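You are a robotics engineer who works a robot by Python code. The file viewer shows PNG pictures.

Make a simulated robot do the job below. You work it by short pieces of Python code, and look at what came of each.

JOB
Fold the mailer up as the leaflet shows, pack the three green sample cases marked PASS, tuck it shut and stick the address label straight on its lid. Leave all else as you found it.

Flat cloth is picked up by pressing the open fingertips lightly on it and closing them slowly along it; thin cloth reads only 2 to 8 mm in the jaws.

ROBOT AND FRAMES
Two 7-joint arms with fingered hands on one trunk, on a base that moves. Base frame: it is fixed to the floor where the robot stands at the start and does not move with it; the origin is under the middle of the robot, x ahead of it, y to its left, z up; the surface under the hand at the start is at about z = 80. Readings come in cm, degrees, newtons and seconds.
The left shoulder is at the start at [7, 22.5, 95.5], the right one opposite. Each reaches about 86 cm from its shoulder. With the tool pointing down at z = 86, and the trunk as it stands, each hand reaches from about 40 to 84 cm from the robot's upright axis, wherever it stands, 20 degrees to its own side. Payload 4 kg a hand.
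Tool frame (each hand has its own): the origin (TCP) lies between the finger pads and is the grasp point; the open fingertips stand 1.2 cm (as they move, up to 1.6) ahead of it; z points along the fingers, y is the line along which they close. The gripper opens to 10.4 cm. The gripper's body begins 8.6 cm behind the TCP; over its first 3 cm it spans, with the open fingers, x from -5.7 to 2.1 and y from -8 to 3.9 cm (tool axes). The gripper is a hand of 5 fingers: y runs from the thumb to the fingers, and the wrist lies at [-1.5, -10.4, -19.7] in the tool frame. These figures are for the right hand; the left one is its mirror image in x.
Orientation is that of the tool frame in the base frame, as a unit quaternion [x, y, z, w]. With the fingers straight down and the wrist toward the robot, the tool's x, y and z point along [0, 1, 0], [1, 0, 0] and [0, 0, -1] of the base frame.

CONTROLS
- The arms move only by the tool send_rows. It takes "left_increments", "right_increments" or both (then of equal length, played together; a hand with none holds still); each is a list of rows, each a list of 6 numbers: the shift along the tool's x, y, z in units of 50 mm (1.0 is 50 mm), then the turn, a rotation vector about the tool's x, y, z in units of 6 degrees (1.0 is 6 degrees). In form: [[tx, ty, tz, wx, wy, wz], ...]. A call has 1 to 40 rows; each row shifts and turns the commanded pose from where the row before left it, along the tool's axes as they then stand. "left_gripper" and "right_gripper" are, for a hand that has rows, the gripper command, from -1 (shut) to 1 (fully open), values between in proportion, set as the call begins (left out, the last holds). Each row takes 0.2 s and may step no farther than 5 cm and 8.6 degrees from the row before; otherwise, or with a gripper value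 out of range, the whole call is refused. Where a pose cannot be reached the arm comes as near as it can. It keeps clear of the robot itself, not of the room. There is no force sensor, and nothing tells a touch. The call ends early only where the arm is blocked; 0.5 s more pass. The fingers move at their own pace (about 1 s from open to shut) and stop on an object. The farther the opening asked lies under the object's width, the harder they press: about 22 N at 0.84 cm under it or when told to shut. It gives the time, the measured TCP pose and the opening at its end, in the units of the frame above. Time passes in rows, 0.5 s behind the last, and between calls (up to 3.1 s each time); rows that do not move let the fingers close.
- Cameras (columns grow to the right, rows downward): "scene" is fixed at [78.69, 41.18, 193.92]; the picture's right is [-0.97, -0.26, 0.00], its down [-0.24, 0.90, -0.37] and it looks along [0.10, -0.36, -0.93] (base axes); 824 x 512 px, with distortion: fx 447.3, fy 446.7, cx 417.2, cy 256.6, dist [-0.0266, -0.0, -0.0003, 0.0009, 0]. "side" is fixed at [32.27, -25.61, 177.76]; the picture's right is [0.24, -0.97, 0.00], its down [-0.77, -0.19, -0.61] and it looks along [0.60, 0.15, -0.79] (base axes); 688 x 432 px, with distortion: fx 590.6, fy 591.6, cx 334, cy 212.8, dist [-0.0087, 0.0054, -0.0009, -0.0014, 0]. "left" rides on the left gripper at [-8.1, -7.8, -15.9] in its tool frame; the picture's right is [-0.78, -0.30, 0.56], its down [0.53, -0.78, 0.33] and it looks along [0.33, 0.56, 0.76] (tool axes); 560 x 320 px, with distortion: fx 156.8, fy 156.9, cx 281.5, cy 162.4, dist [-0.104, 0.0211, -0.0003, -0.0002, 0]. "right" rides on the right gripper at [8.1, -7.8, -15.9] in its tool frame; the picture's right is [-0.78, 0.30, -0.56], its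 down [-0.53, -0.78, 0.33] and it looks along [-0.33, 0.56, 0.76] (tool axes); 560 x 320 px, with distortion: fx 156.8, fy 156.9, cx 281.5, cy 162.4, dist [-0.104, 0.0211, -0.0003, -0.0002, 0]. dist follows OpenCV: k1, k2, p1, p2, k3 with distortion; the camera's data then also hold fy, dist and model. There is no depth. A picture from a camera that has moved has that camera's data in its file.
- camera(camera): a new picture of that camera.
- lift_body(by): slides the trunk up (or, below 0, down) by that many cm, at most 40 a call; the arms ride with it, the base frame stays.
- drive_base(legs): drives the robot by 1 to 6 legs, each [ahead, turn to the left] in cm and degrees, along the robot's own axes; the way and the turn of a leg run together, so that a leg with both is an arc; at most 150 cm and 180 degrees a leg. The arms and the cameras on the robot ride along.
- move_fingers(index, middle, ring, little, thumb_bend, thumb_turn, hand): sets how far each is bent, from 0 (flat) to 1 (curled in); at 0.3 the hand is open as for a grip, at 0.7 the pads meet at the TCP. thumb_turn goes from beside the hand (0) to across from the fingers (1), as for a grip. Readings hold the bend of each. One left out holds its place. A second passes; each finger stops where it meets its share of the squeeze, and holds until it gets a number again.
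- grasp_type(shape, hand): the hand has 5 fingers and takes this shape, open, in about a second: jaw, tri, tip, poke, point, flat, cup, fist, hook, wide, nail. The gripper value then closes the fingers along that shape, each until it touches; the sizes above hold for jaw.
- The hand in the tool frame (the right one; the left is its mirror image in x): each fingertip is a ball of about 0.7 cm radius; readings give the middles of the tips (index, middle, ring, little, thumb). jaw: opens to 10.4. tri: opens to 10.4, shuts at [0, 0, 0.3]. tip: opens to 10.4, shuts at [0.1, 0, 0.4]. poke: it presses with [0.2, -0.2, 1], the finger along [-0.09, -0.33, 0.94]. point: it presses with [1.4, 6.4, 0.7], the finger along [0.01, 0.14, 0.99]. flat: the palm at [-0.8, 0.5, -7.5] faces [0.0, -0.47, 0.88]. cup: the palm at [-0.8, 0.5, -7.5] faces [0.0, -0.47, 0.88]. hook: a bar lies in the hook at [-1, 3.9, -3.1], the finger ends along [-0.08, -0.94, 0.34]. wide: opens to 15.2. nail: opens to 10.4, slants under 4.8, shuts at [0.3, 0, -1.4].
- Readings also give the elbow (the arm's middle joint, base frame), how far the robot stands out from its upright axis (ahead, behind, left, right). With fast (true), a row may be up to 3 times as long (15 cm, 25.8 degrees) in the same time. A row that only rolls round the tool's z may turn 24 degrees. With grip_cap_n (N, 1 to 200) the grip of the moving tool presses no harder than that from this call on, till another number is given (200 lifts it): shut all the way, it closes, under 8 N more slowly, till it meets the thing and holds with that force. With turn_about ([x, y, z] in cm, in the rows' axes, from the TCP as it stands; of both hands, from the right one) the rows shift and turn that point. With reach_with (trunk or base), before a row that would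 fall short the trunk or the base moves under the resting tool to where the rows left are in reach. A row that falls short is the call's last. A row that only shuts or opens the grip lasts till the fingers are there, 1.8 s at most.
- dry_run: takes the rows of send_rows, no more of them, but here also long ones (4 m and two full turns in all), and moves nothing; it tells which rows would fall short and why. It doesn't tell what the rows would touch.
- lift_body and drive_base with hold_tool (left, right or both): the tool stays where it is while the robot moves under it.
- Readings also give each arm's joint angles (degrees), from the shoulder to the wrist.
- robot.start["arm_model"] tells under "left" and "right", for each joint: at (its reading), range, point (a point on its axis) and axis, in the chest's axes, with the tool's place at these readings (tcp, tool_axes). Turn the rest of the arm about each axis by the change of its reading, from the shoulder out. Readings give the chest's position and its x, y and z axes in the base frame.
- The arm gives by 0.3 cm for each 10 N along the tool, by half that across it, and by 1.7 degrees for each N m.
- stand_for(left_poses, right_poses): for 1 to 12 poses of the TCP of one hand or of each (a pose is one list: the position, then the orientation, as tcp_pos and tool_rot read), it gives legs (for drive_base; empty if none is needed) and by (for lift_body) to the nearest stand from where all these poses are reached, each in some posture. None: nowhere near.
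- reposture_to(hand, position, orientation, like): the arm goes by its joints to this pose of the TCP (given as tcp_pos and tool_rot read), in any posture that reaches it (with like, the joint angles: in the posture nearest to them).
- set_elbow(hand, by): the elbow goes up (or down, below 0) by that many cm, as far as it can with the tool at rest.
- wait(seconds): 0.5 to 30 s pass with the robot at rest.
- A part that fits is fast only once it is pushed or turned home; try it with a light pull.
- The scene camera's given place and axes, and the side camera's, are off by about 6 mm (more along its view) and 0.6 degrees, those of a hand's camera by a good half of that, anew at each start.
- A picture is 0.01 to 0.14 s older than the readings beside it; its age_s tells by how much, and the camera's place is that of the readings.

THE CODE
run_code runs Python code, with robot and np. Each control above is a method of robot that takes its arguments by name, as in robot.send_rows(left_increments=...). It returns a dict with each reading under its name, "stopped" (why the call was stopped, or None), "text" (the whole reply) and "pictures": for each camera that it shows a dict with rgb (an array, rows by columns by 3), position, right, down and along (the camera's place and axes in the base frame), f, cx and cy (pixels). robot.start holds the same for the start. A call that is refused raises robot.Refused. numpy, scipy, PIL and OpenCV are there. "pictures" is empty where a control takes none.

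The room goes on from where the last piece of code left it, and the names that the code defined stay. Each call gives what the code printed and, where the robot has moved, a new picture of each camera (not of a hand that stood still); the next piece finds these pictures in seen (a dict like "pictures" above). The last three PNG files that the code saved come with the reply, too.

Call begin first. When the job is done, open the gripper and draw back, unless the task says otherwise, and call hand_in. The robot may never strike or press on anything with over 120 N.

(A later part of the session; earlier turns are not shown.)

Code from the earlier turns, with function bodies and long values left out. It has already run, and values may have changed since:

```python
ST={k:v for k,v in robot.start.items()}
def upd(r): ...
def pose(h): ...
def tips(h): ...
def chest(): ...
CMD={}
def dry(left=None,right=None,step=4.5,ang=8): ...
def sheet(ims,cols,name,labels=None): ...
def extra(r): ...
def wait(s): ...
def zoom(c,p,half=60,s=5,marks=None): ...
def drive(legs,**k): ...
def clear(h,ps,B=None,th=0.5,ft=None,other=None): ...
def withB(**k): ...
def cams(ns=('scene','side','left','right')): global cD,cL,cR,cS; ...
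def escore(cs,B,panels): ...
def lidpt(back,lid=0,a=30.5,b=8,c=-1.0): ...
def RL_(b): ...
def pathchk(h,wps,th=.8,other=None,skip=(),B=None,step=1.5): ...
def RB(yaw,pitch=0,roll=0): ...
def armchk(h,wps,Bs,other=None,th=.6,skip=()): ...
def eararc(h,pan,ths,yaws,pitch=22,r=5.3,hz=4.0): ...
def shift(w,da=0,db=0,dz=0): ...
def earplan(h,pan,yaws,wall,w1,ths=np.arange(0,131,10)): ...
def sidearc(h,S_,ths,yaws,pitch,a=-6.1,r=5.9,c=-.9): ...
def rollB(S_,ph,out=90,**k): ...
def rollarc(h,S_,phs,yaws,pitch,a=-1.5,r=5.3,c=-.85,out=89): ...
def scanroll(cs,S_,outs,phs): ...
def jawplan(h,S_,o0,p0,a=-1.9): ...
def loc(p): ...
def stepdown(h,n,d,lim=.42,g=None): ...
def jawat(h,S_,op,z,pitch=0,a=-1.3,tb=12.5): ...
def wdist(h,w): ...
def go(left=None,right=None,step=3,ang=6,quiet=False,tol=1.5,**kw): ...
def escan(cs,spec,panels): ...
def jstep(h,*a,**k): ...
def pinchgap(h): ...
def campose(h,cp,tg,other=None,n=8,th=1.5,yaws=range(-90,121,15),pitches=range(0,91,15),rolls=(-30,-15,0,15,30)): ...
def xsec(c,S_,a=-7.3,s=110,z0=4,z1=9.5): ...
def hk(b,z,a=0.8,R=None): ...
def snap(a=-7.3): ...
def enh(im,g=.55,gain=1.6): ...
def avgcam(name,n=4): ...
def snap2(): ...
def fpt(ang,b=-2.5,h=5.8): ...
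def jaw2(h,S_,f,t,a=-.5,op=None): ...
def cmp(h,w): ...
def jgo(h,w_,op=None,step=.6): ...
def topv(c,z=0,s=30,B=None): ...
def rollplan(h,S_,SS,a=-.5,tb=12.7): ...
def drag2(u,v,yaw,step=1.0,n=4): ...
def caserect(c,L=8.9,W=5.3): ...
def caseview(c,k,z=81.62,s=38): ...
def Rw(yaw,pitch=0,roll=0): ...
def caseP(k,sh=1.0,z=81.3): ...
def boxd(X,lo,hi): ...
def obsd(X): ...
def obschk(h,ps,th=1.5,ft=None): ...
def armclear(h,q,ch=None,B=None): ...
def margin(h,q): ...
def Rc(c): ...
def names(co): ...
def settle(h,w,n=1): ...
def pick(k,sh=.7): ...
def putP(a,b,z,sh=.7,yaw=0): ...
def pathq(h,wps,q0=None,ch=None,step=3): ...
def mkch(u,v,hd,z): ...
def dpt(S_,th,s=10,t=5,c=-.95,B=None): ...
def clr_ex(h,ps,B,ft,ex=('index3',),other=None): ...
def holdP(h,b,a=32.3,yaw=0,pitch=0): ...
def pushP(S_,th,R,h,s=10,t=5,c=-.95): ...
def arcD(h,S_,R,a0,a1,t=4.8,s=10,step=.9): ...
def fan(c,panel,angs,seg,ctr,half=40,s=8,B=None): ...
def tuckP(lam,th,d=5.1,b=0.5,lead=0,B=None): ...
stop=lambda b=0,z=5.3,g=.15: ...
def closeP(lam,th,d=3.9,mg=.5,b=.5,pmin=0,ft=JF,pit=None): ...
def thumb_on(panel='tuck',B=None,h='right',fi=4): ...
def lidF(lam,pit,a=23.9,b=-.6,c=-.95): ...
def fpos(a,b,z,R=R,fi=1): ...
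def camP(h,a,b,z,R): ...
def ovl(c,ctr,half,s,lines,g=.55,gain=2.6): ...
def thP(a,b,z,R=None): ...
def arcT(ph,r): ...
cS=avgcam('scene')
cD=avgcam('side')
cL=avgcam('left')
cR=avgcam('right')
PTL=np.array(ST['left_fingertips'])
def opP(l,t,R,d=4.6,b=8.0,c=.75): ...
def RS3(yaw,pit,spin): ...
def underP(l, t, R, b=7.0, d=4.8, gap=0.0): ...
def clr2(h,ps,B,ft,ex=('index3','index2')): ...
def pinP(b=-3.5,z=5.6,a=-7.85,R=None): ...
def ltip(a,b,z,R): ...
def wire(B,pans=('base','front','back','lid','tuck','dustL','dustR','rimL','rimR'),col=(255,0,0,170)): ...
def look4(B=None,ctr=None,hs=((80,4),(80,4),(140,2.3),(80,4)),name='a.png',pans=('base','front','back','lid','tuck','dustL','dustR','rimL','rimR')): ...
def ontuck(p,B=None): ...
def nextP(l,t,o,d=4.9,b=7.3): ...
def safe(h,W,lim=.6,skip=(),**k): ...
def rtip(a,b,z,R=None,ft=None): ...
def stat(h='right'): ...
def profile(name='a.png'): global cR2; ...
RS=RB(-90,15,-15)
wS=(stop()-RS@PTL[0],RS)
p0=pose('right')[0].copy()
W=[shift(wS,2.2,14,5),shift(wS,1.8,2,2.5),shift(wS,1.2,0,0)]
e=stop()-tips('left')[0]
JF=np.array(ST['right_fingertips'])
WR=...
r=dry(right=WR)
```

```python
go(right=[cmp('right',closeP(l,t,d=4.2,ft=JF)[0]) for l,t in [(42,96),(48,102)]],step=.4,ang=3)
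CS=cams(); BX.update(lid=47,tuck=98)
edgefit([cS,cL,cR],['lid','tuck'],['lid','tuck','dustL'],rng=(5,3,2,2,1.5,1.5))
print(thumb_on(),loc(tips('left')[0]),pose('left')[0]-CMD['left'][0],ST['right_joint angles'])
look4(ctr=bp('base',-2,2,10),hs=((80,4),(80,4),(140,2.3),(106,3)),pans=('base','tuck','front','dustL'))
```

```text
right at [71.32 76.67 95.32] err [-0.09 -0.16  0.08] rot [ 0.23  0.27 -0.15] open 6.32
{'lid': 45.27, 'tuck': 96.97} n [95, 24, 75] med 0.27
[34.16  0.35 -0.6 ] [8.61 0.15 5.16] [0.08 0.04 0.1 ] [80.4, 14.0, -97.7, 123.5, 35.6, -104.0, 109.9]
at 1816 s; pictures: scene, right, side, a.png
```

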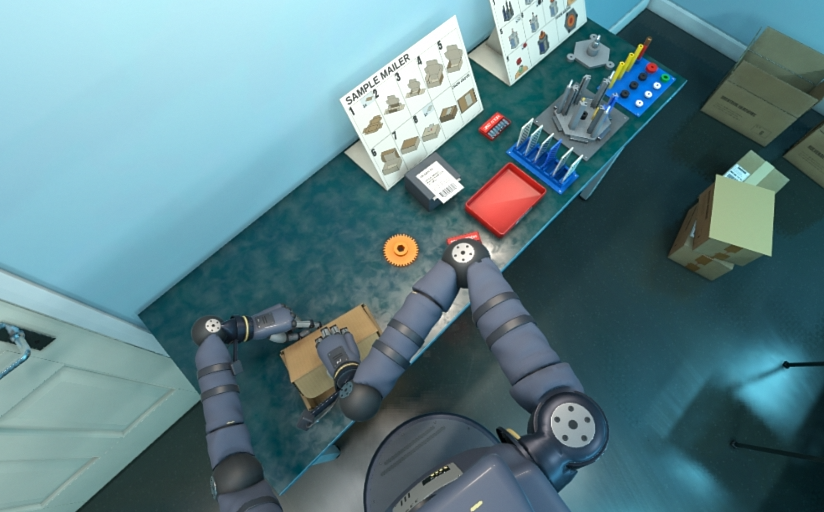

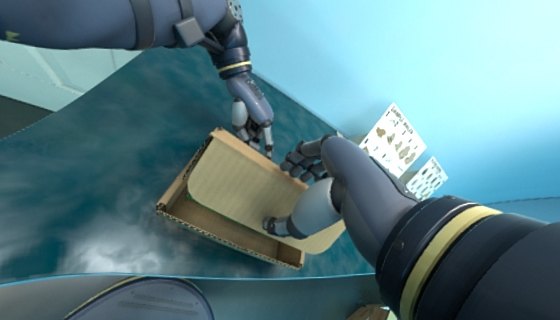

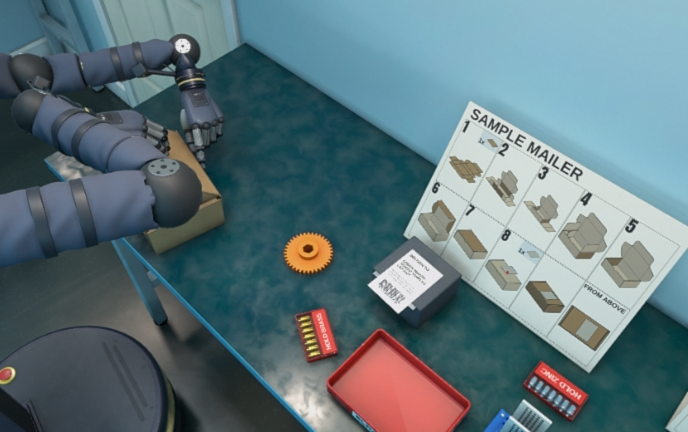

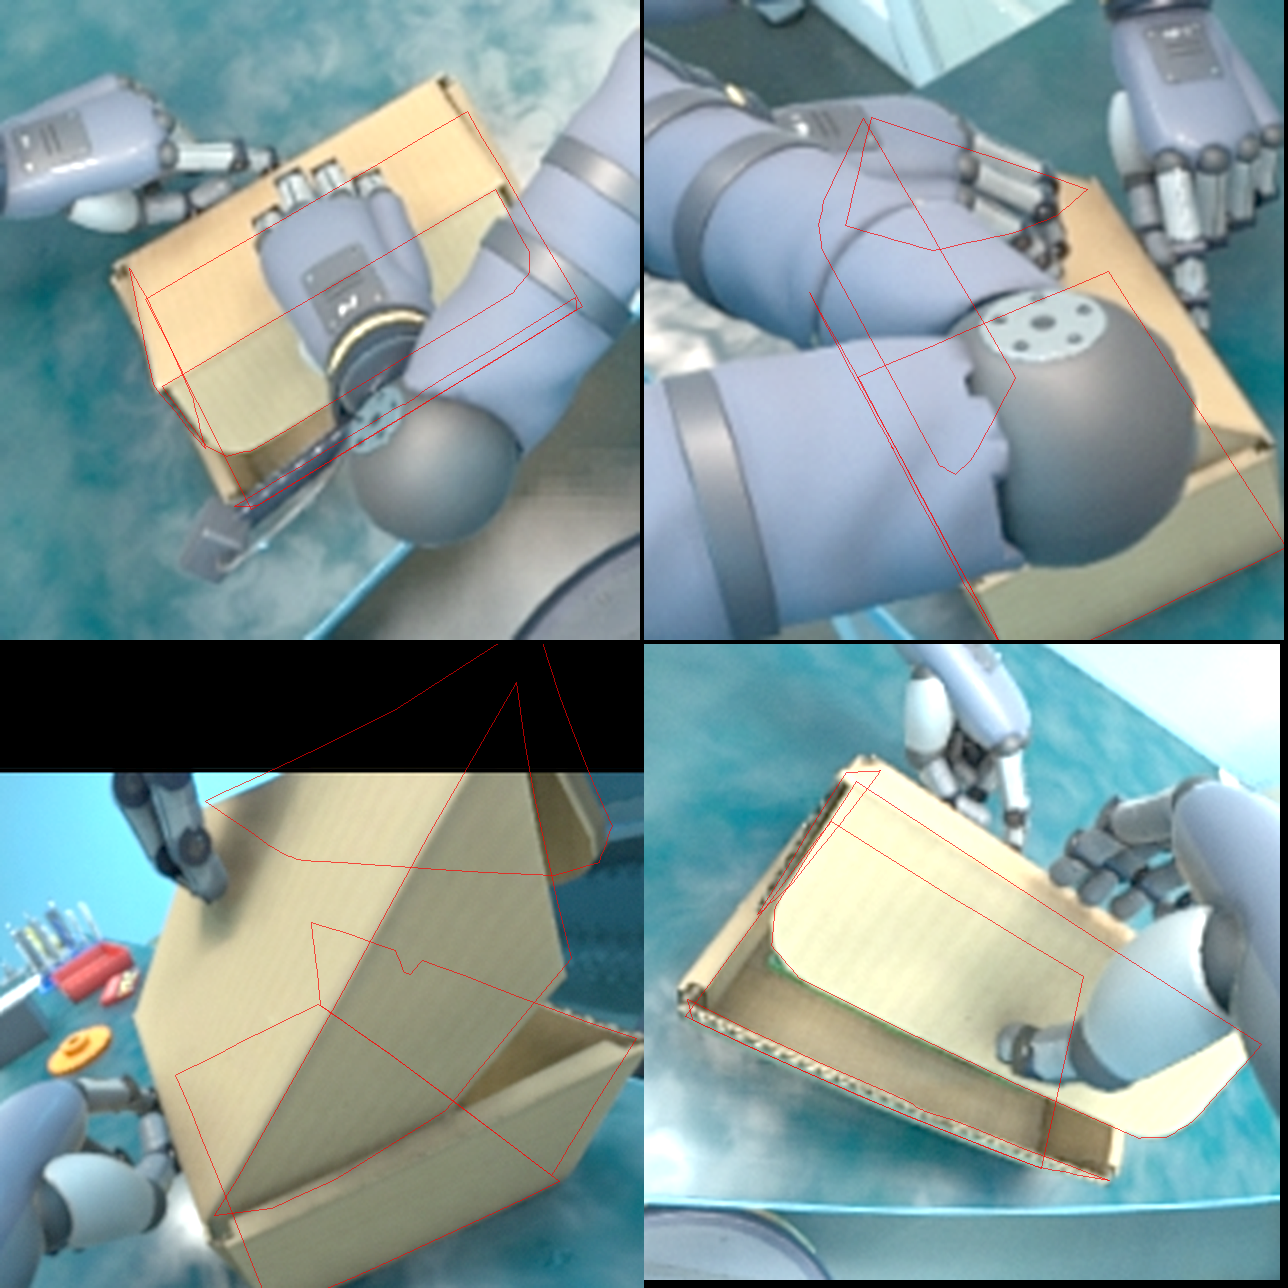

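```python
JF=np.array(ST['right_fingertips'])
go(right=[cmp('right',closeP(l,t,d=4.0,ft=JF,mg=.6)[0]) for l,t in [(52,107),(56,110),(61,109.5)]],step=.3,ang=3)
CS=cams(); BX.update(lid=58,tuck=104)
edgefit([cS,cL,cR],['lid','tuck'],['lid','tuck','dustL'],rng=(5,3,2,2,1.5,1.5))
print(thumb_on(),thumb_on('lid',fi=1),loc(bp('tuck',35.9,0,-.12)),pose('left')[0]-CMD['left'][0],ST['right_joint angles'])
look4(ctr=bp('base',-4,2,9),hs=((80,4),(80,4),(140,2.3),(106,3)),pans=('base','tuck','front','dustL'))
```

```text
right at [70.56 76.94 92.78] err [-0.13 -0.05  0.08] rot [ 0.23 -0.05 -0.18] open 6.19
{'lid': 57.92, 'tuck': 106.79} n [87, 61, 57] med 0.5
[33.75  0.49 -0.74] [23.63 -0.63 -1.08] [-6.47  0.    8.79] [ 0.03 -0.11  0.17] [78.7, 10.2, -107.3, 125.0, 22.8, -109.0, 117.3]
at 1818 s; pictures: scene, right, left, side, a.png
```

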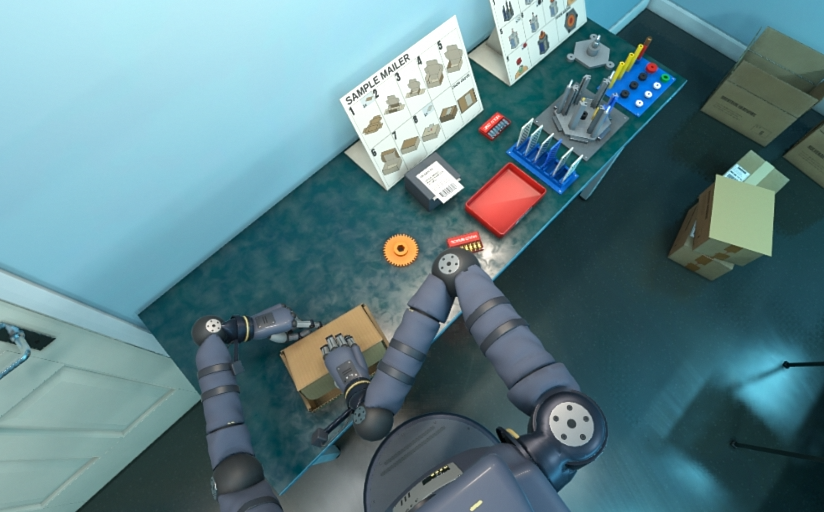

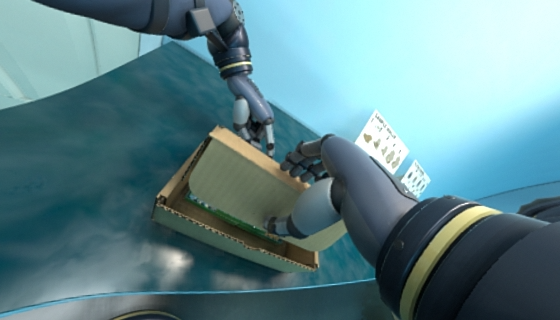

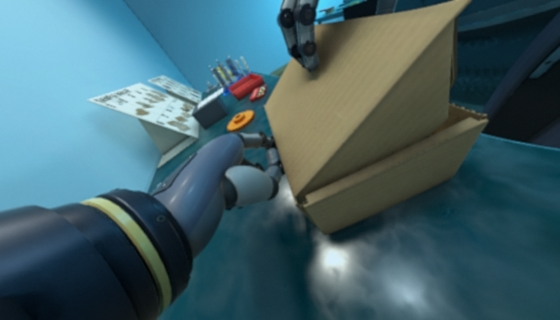

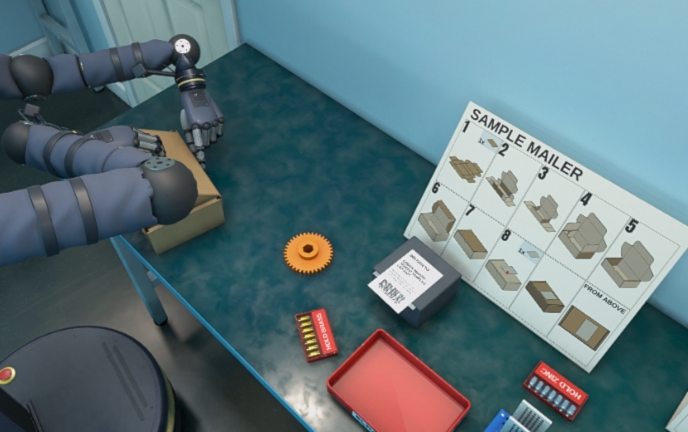

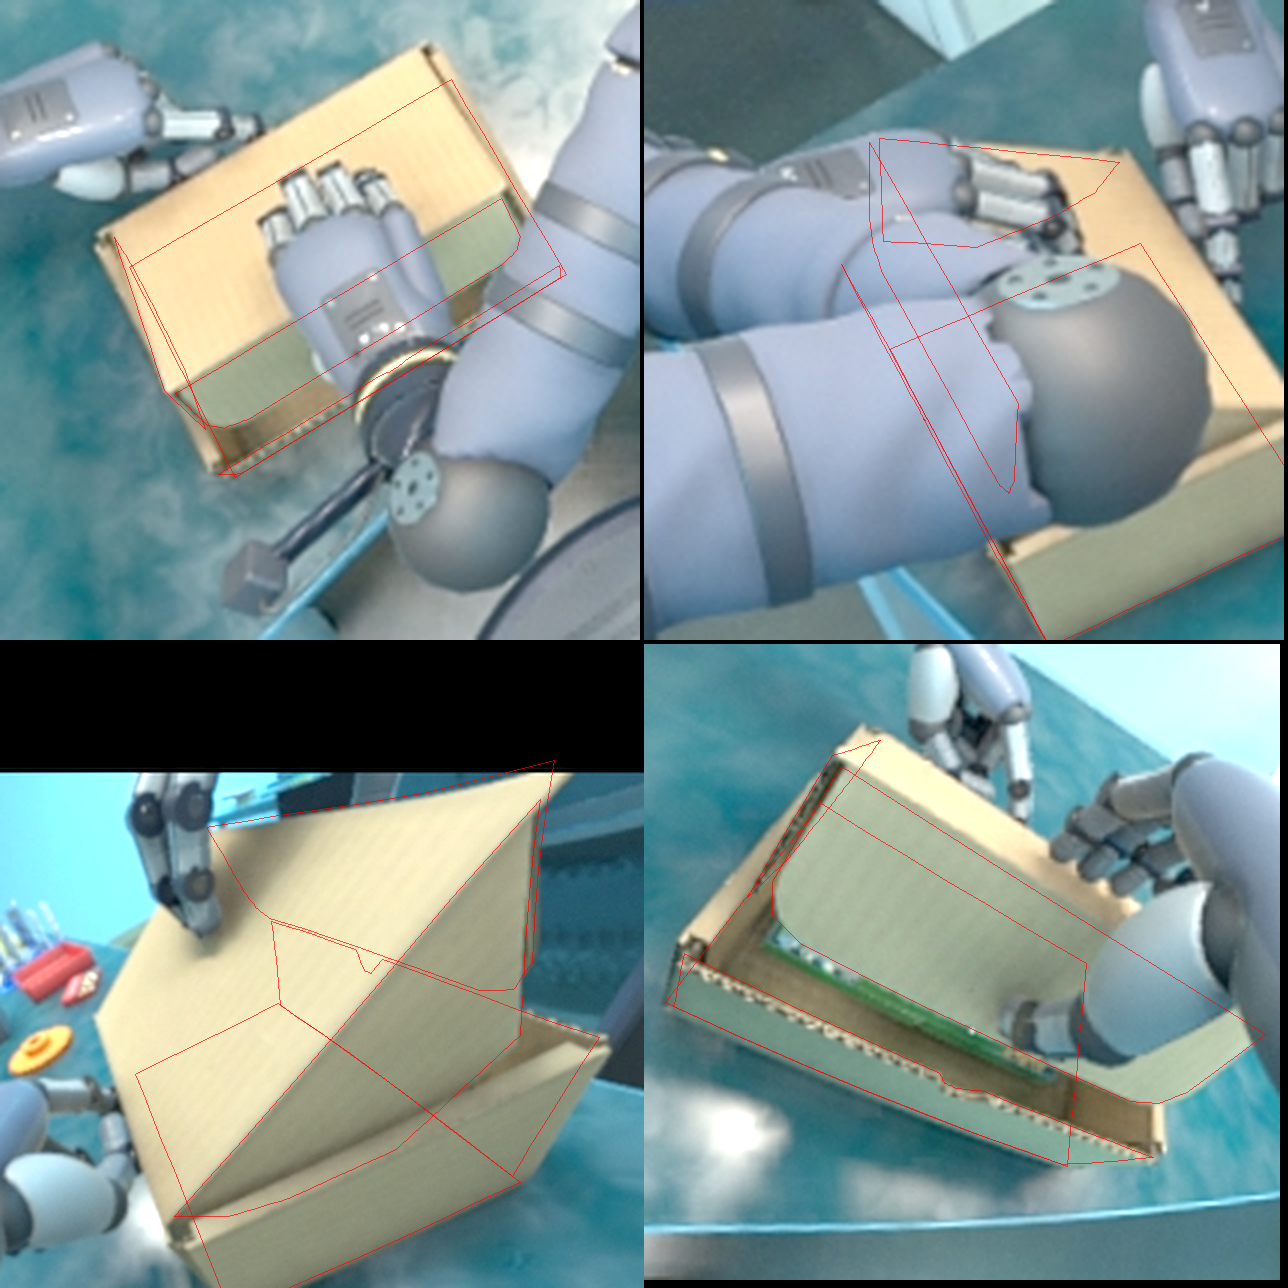

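```python
go(right=[cmp('right',closeP(l,t,d=3.9,ft=JF,mg=.4)[0]) for l,t in [(65,108),(71,105)]],step=.35,ang=3)
CS=cams(); BX.update(lid=69,tuck=102)
edgefit([cS,cL,cR],['lid'],['lid','dustL'],rng=(4,3,2,2,1.5,1.5))
print(thumb_on(),thumb_on('lid',fi=1),loc(tips('right')[4]),pose('left')[0]-CMD['left'][0],ST['right_joint angles'])
look4(ctr=bp('base',-4,2,9),hs=((80,4),(80,4),(140,2.3),(106,3)),pans=('base','tuck'))
```

```text
right at [69.71 77.18 91.02] err [-0.07 -0.03  0.19] rot [-0.04  0.32 -0.11] open 6.18
{'lid': 67.32} n [57, 66, 35] med 0.5
[33.67  0.51 -0.63] [23.67 -0.59 -0.92] [-7.11  0.51  8.86] [ 0.03 -0.07  0.16] [76.0, 6.8, -114.3, 124.4, 13.6, -114.0, 121.3]
at 1820 s; pictures: scene, right, left, side, a.png
```

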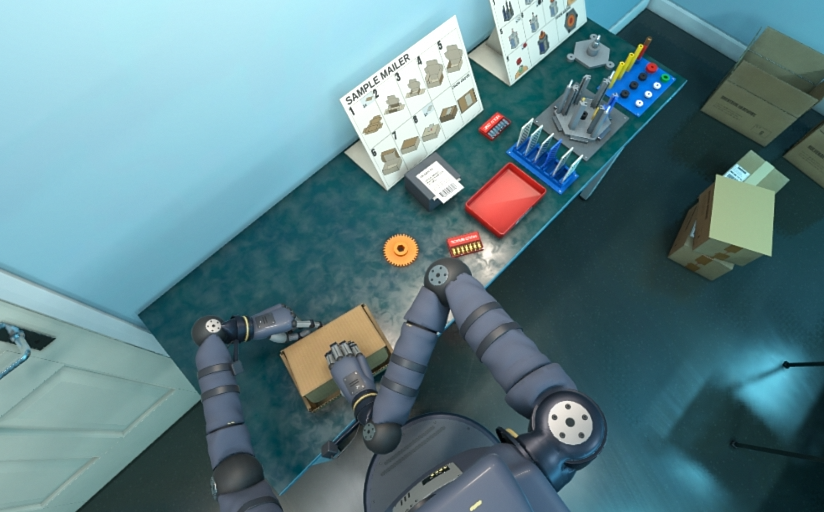

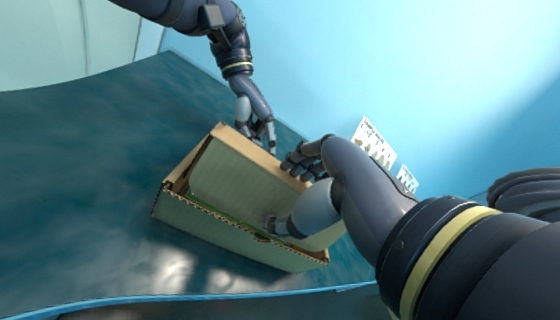

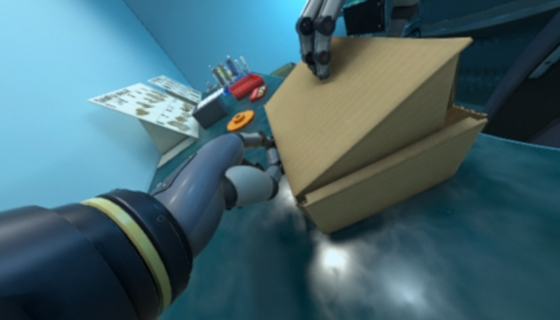

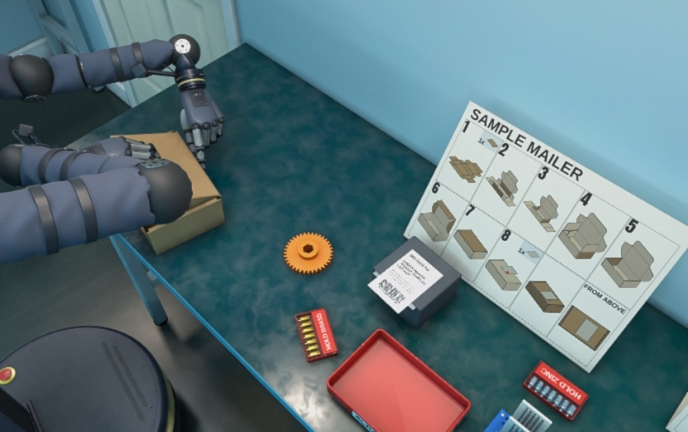

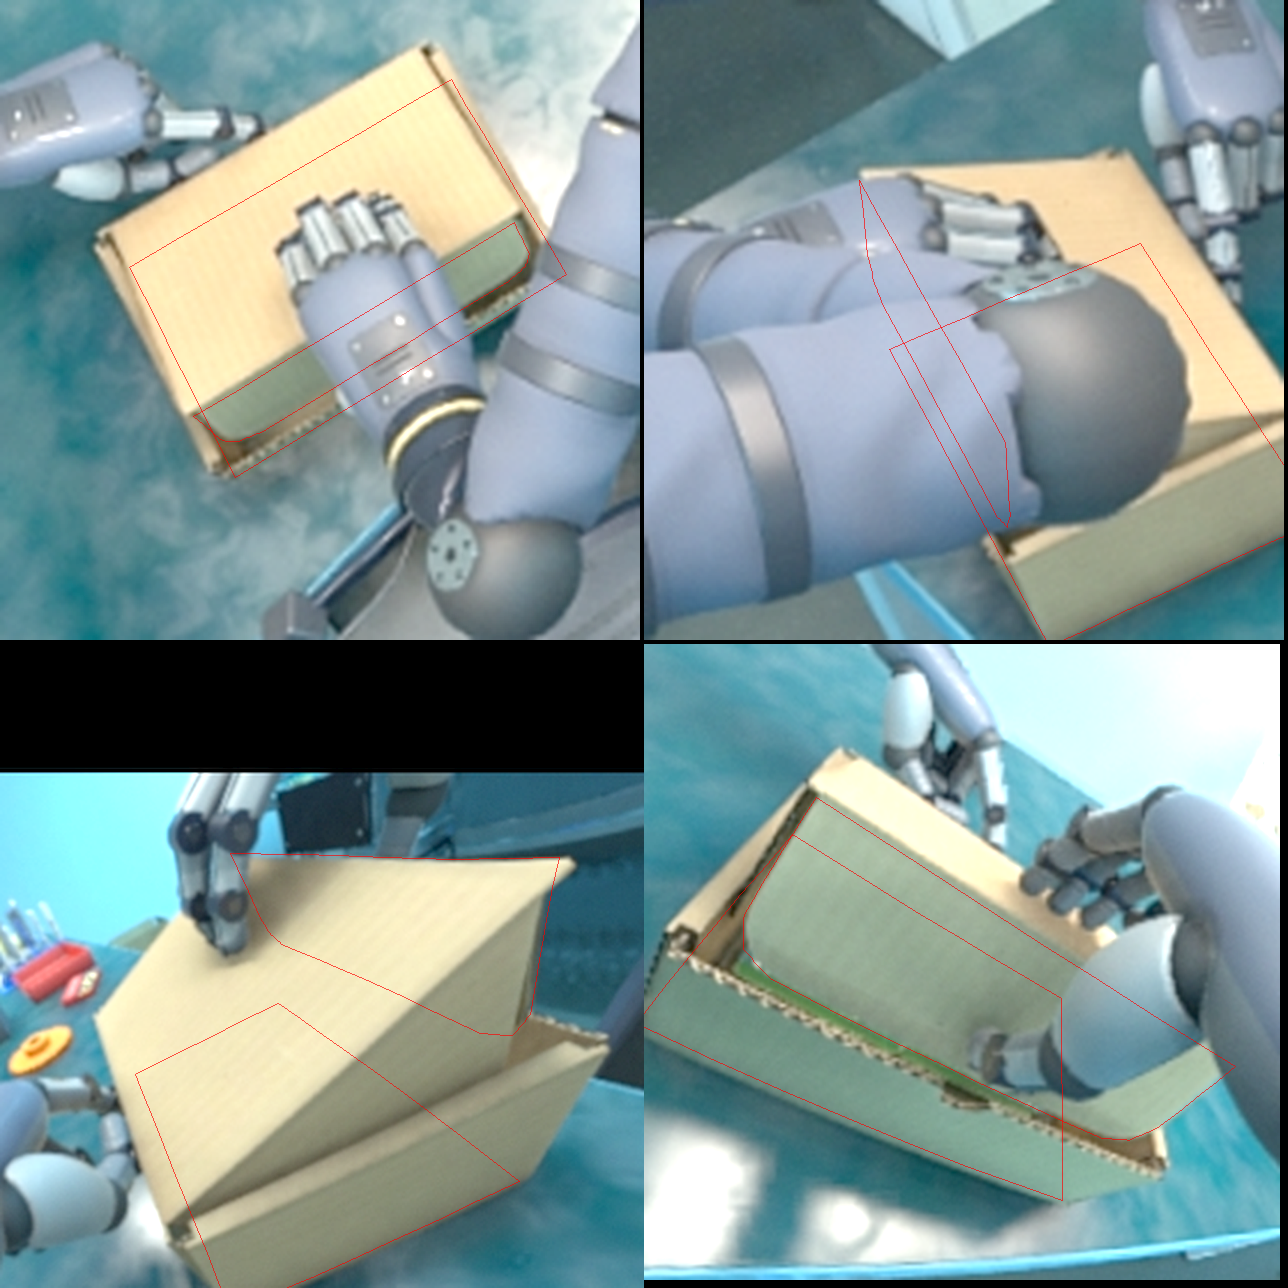

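```python
JF=np.array(ST['right_fingertips']); JF[4]=[0,-3.85,.3]
LP=[(68.5,24),(70,20),(71.5,16),(74,9),(79,2),(84,-3)]
for l,p_ in LP+[(92,-6)]:
    w=lidF(l,p_); print(l,loc(w[0]+w[1]@JF[4]).round(1),clear('right',w,withB(lid=l-1,tuck=90+(92-l)*.3),th=.6,other=pose('left')))
go(right=[cmp('right',lidF(l,p_)) for l,p_ in LP],step=.35,ang=2.5)
CS=cams(); BX.update(lid=83,tuck=91)
edgefit([cS,cL,cR],['lid'],['lid'],rng=(4,3,2,2,1.5,1.5))
print(thumb_on('lid',fi=1),loc(tips('right')[4]),pose('left')[0]-CMD['left'][0])
look4(ctr=bp('base',-2,2,8),hs=((80,4),(80,4),(140,2.3),(106,3)),pans=('base','lid'))
```

```text
68.5 [-7.5  0.5  8.8] {('middle3', 'lid'): -0.0, ('ring3', 'lid'): 0.3, ('index3', 'lid'): 0.1, ('thumb3', 'tuck'): -0.4}
70 [-7.8  0.5  9.1] {('middle3', 'lid'): -0.0, ('ring3', 'lid'): 0.3, ('index3', 'lid'): 0.1, ('thumb3', 'tuck'): 0.0}
71.5 [-8.   0.5  9.4] {('middle3', 'lid'): -0.0, ('ring3', 'lid'): 0.3, ('index3', 'lid'): 0.1, ('thumb3', 'tuck'): 0.4}
74 [-8.4  0.5  9.9] {('middle3', 'lid'): -0.0, ('ring3', 'lid'): 0.4, ('index3', 'lid'): 0.1}
79 [-8.8  0.5 10.1] {('middle3', 'lid'): -0.0, ('ring3', 'lid'): 0.4, ('index3', 'lid'): 0.0}
84 [-9.   0.5 10. ] {('middle3', 'lid'): -0.0, ('ring3', 'lid'): 0.4, ('index3', 'lid'): 0.0}
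92 [-9.2  0.5  9.1] {('middle3', 'lid'): -0.0, ('ring3', 'lid'): 0.4, ('index3', 'lid'): -0.0}
right at [68.44 77.49 90.46] err [0.03 0.02 0.11] rot [-0.06  0.04  0.01] open 6.13
{'lid': 83.3} n [41, 55, 21] med 0.46
[24.03 -0.6  -0.94] [-8.89  0.52 10.  ] [ 0.03 -0.12  0.16]
at 1823 s; pictures: scene, right, side, a.png
```

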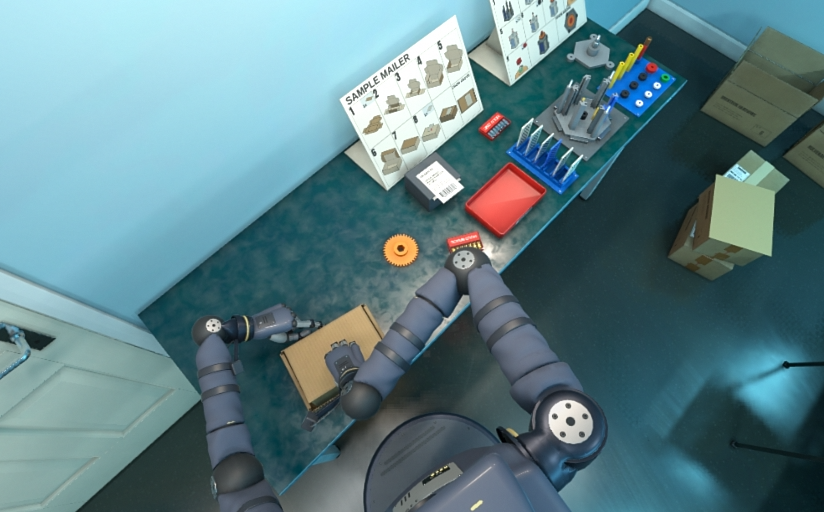

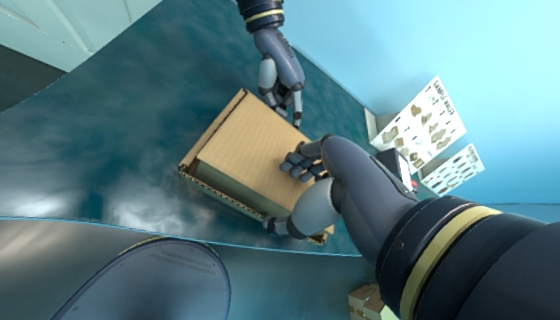

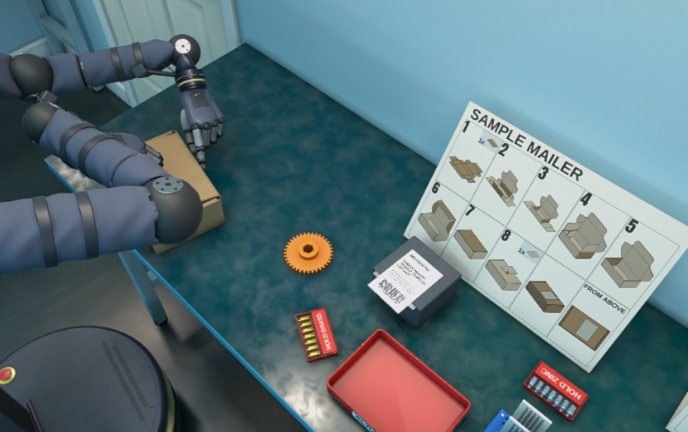

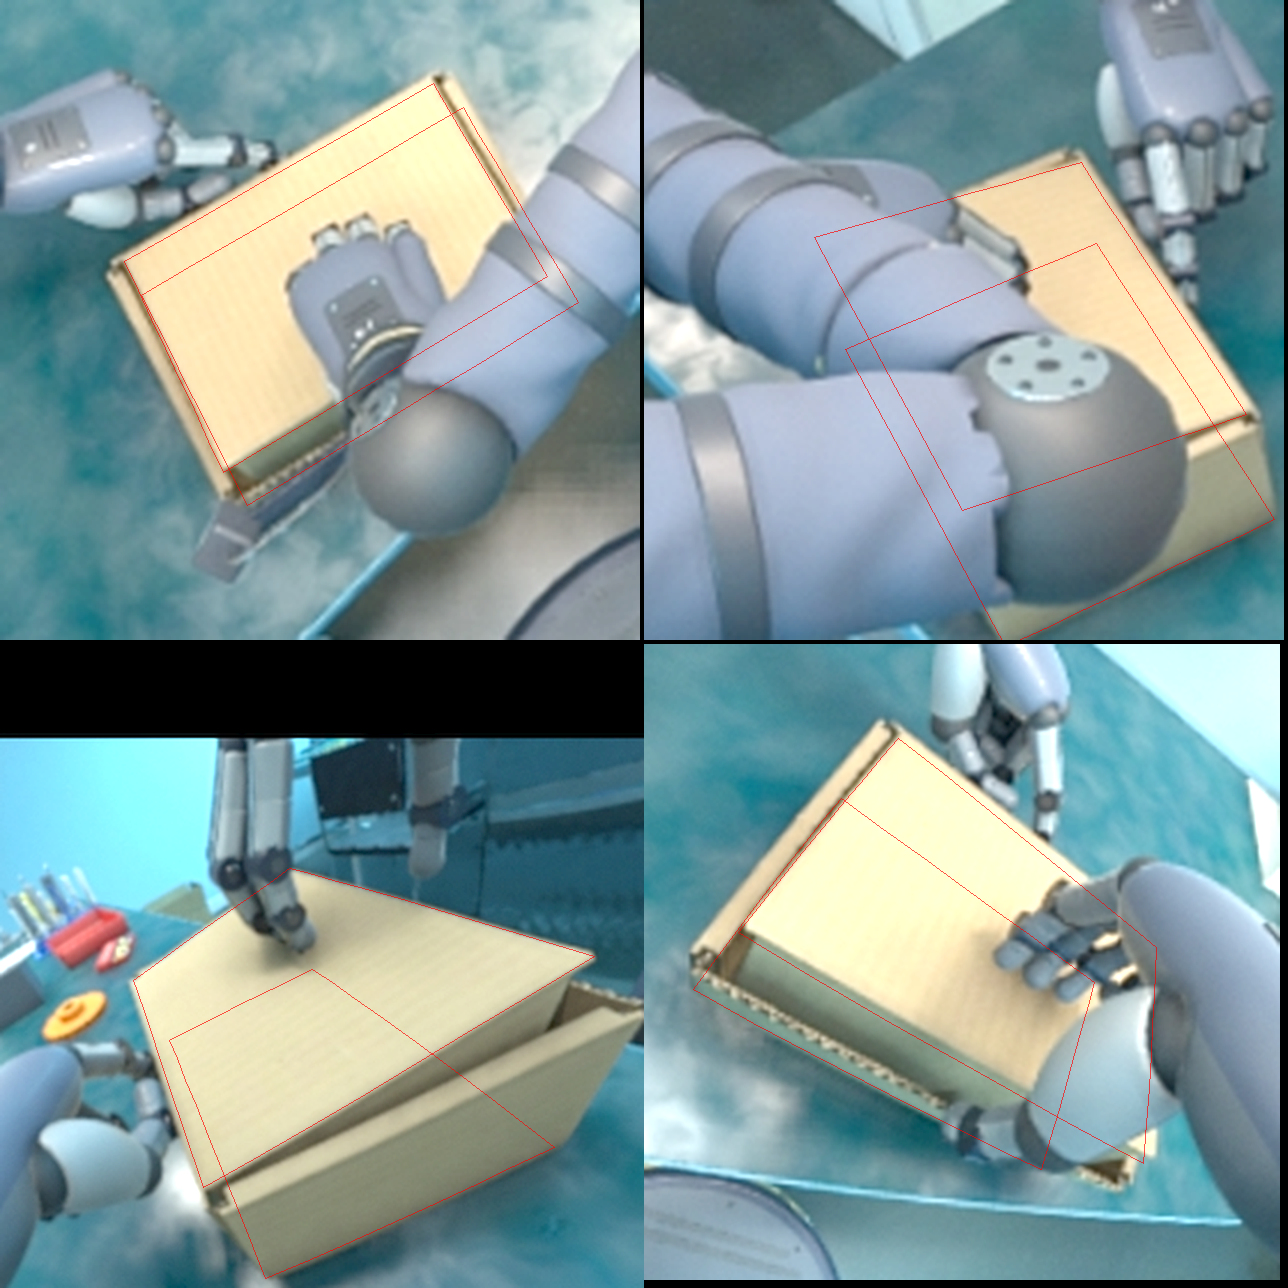

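```python
for l in (87,89,91,92.5,94,95.5,97):
    go(right=[cmp('right',lidF(l,-6))],step=.3,ang=2.5,quiet=True)
    e=pose('right')[0]-CMD['right'][0]; print(l,e,loc(tips('right')[1]),ST['right_fingertips'][1])
    if e[2]>.35: break
CS=cams(); BX.update(lid=92,tuck=85)
edgefit([cS,cL,cR],['lid'],['lid'],rng=(4,3,2,2,1.5,1.5))
sheet([enh(zoom(cL,bp('base',-1,10,8),(130,110),3.5),.8,1.3),enh(zoom(cR,bp('base',-3,4,8),(100,85),4.5),.8,1.2)],2,'a.png')
```

```text
87 [-0.1   0.01  0.19] [-1.75 -0.54  9.21] [-1.0, 3.58, 0.39]
89 [-0.05 -0.06  0.13] [-1.66 -0.72  8.79] [-1.12, 3.67, 0.42]
91 [-0.   -0.11  0.22] [-1.65 -0.77  8.56] [-1.12, 3.67, 0.42]
92.5 [-0.13 -0.12  0.08] [-1.61 -0.75  8.18] [-1.08, 3.84, 0.39]
94 [-0.18  0.05 -0.08] [-1.83 -0.64  7.86] [-1.12, 3.73, 0.32]
95.5 [-0.09 -0.06  0.22] [-1.89 -0.69  7.83] [-1.08, 3.58, 0.42]
97 [-0.09 -0.06  0.49] [-1.85 -0.65  7.91] [-1.04, 3.62, 0.38]
{'lid': 93.88} n [33, 51, 18] med 0.49
at 1828 s; pictures: scene, right, side, a.png
```

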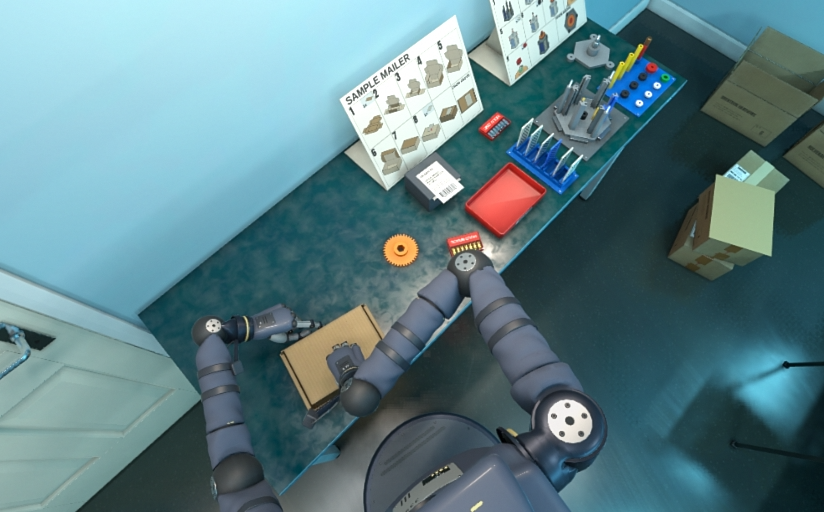

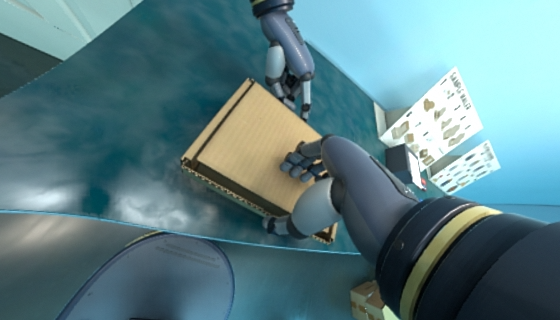

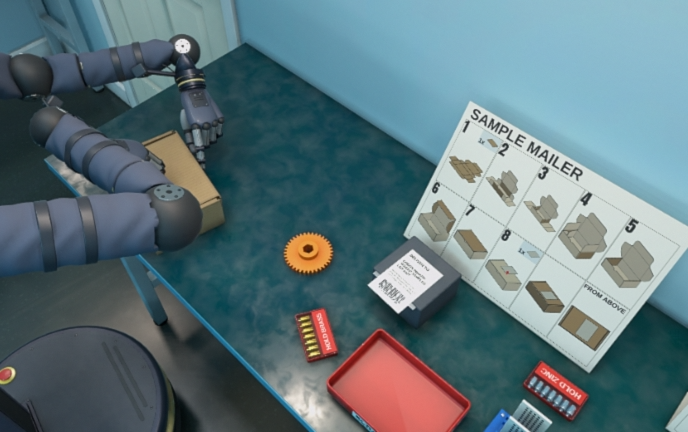

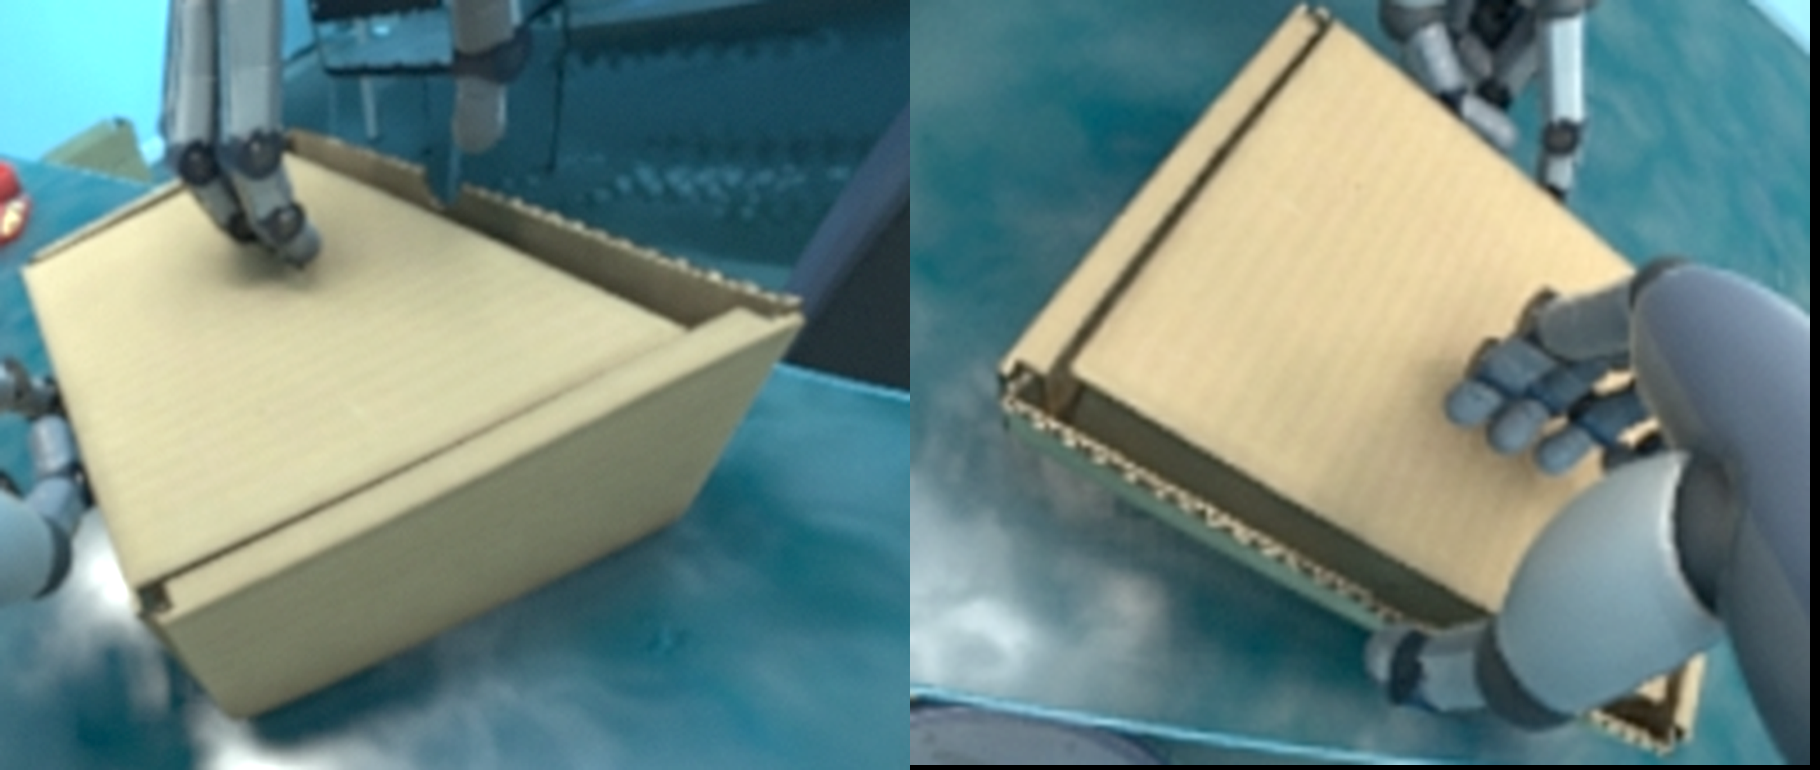

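```python
go(right=[shift(CMD['right'],0,0,.25)],step=.2,quiet=True); print(pose('right')[0]-CMD['right'][0])
wait(30); wait(30); print(pose('right')[0]-CMD['right'][0],loc(tips('right')[1]))
go(right=[shift(CMD['right'],0,0,1.2),shift(CMD['right'],0,0,3)],step=.3,quiet=True)
wait(3)
CS=cams()
edgefit([cS,cL,cR],['lid'],['lid'],rng=(4,3,2,2,1.5,1.5))
sheet([enh(zoom(cL,bp('base',-1,10,8),(130,110),3.5),.8,1.3),enh(zoom(cR,bp('base',-3,4,8),(100,85),4.5),.8,1.2)],2,'a.png')
```

```text
[-0.13 -0.05  0.26]
[-0.11 -0.07  0.24] [-1.81 -0.78  7.82]
{'lid': 93.78} n [31, 51, 20] med 0.27
at 1894 s; pictures: scene, right, left, side, a.png
```

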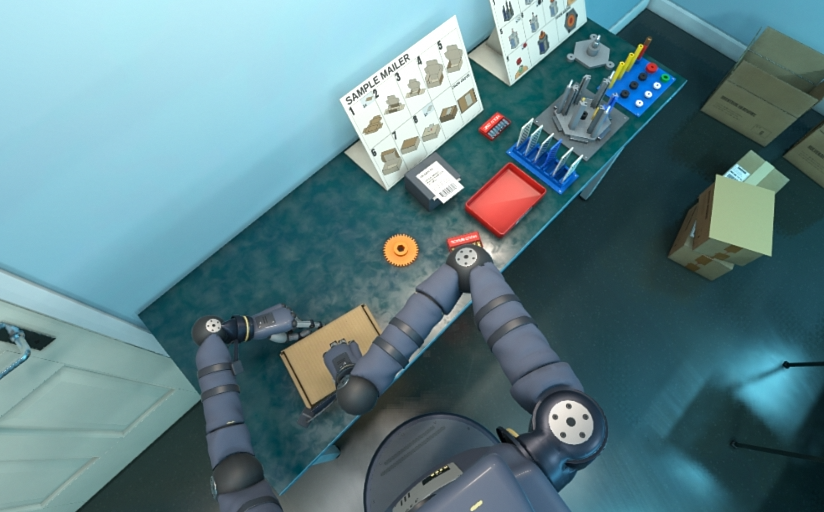

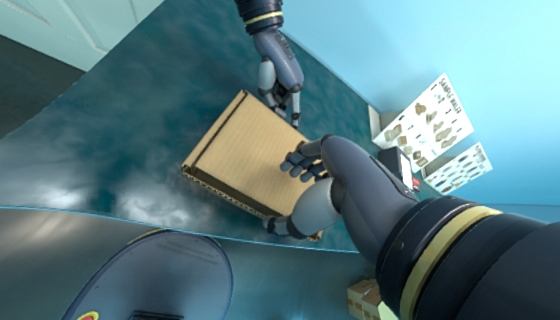

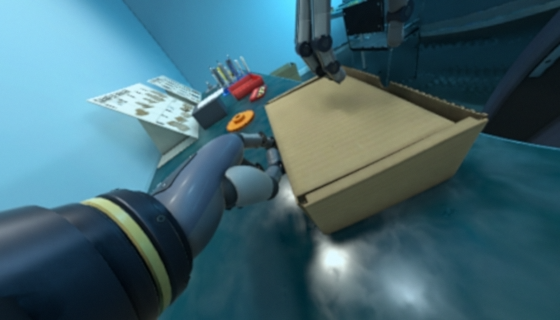

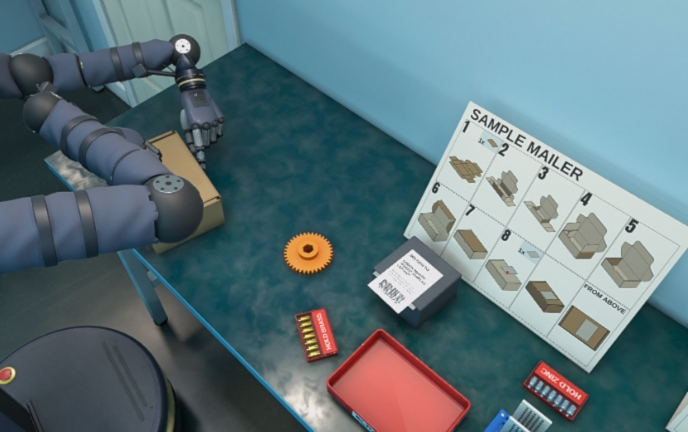

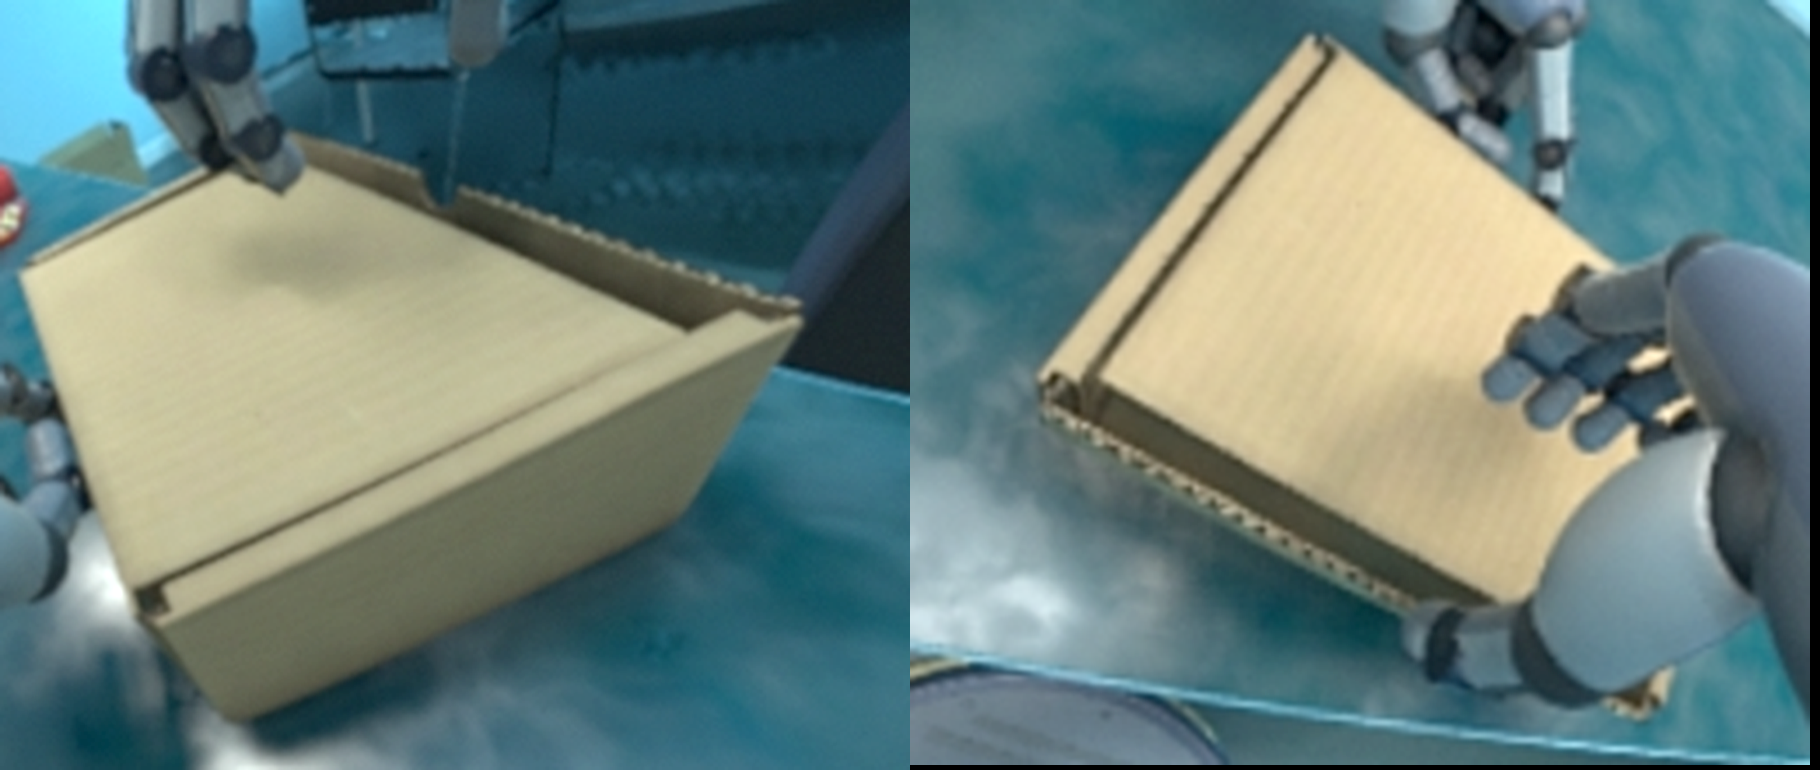

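```python
W=[shift(wS,1.2,0,0),shift(wS,1.8,2,2.5),shift(wS,2.0,12,5),(bp('base',1,27,12),RB(-80,22,-12))]
safe('left',W,lim=.1,other=pose('right')); go(left=W,step=2.5,quiet=True)
wC=camP('right',-10.5,-11.1,20,RB(0,12))
W=[(bp('base',-2,-6,14),RB(0,3)),(bp('base',-1,-18,13),RB(0,10)),shift(wC,0,0,2)]
safe('right',W); go(right=W,step=3); print(ST['right_joint angles'])
CS=cams(); BX.update(lid=93.5,tuck=82)
edgefit([cS,cD,cL,cR],['u','v','yaw'],['outL','outR','rimL','rimR','front','lid'],rng=(3,2,2,2,1.5,1.5))
cR1=avgcam('right',3)
sheet([ovl(cR1,bp('base',-4,-9,6),(80,70),6,[],.6,1.5),ovl(cS,bp('base',0,0,6),(80,70),6,[],.9,1.2)],2,'a.png')
```

```text
left 21 {}
right 19 {}
right at [68.97 57.06 88.37] err [-0.26  0.01  0.  ] rot [ 0.24 -0.03 -0.1 ] open 6.13
[74.3, 53.9, -111.1, 135.4, 8.5, -80.4, 102.9]
{'u': 73.49, 'v': 75.77, 'yaw': -12.3} n [264, 163, 165, 111] med 0.51
at 1900 s; pictures: scene, right, left, side, a.png
```

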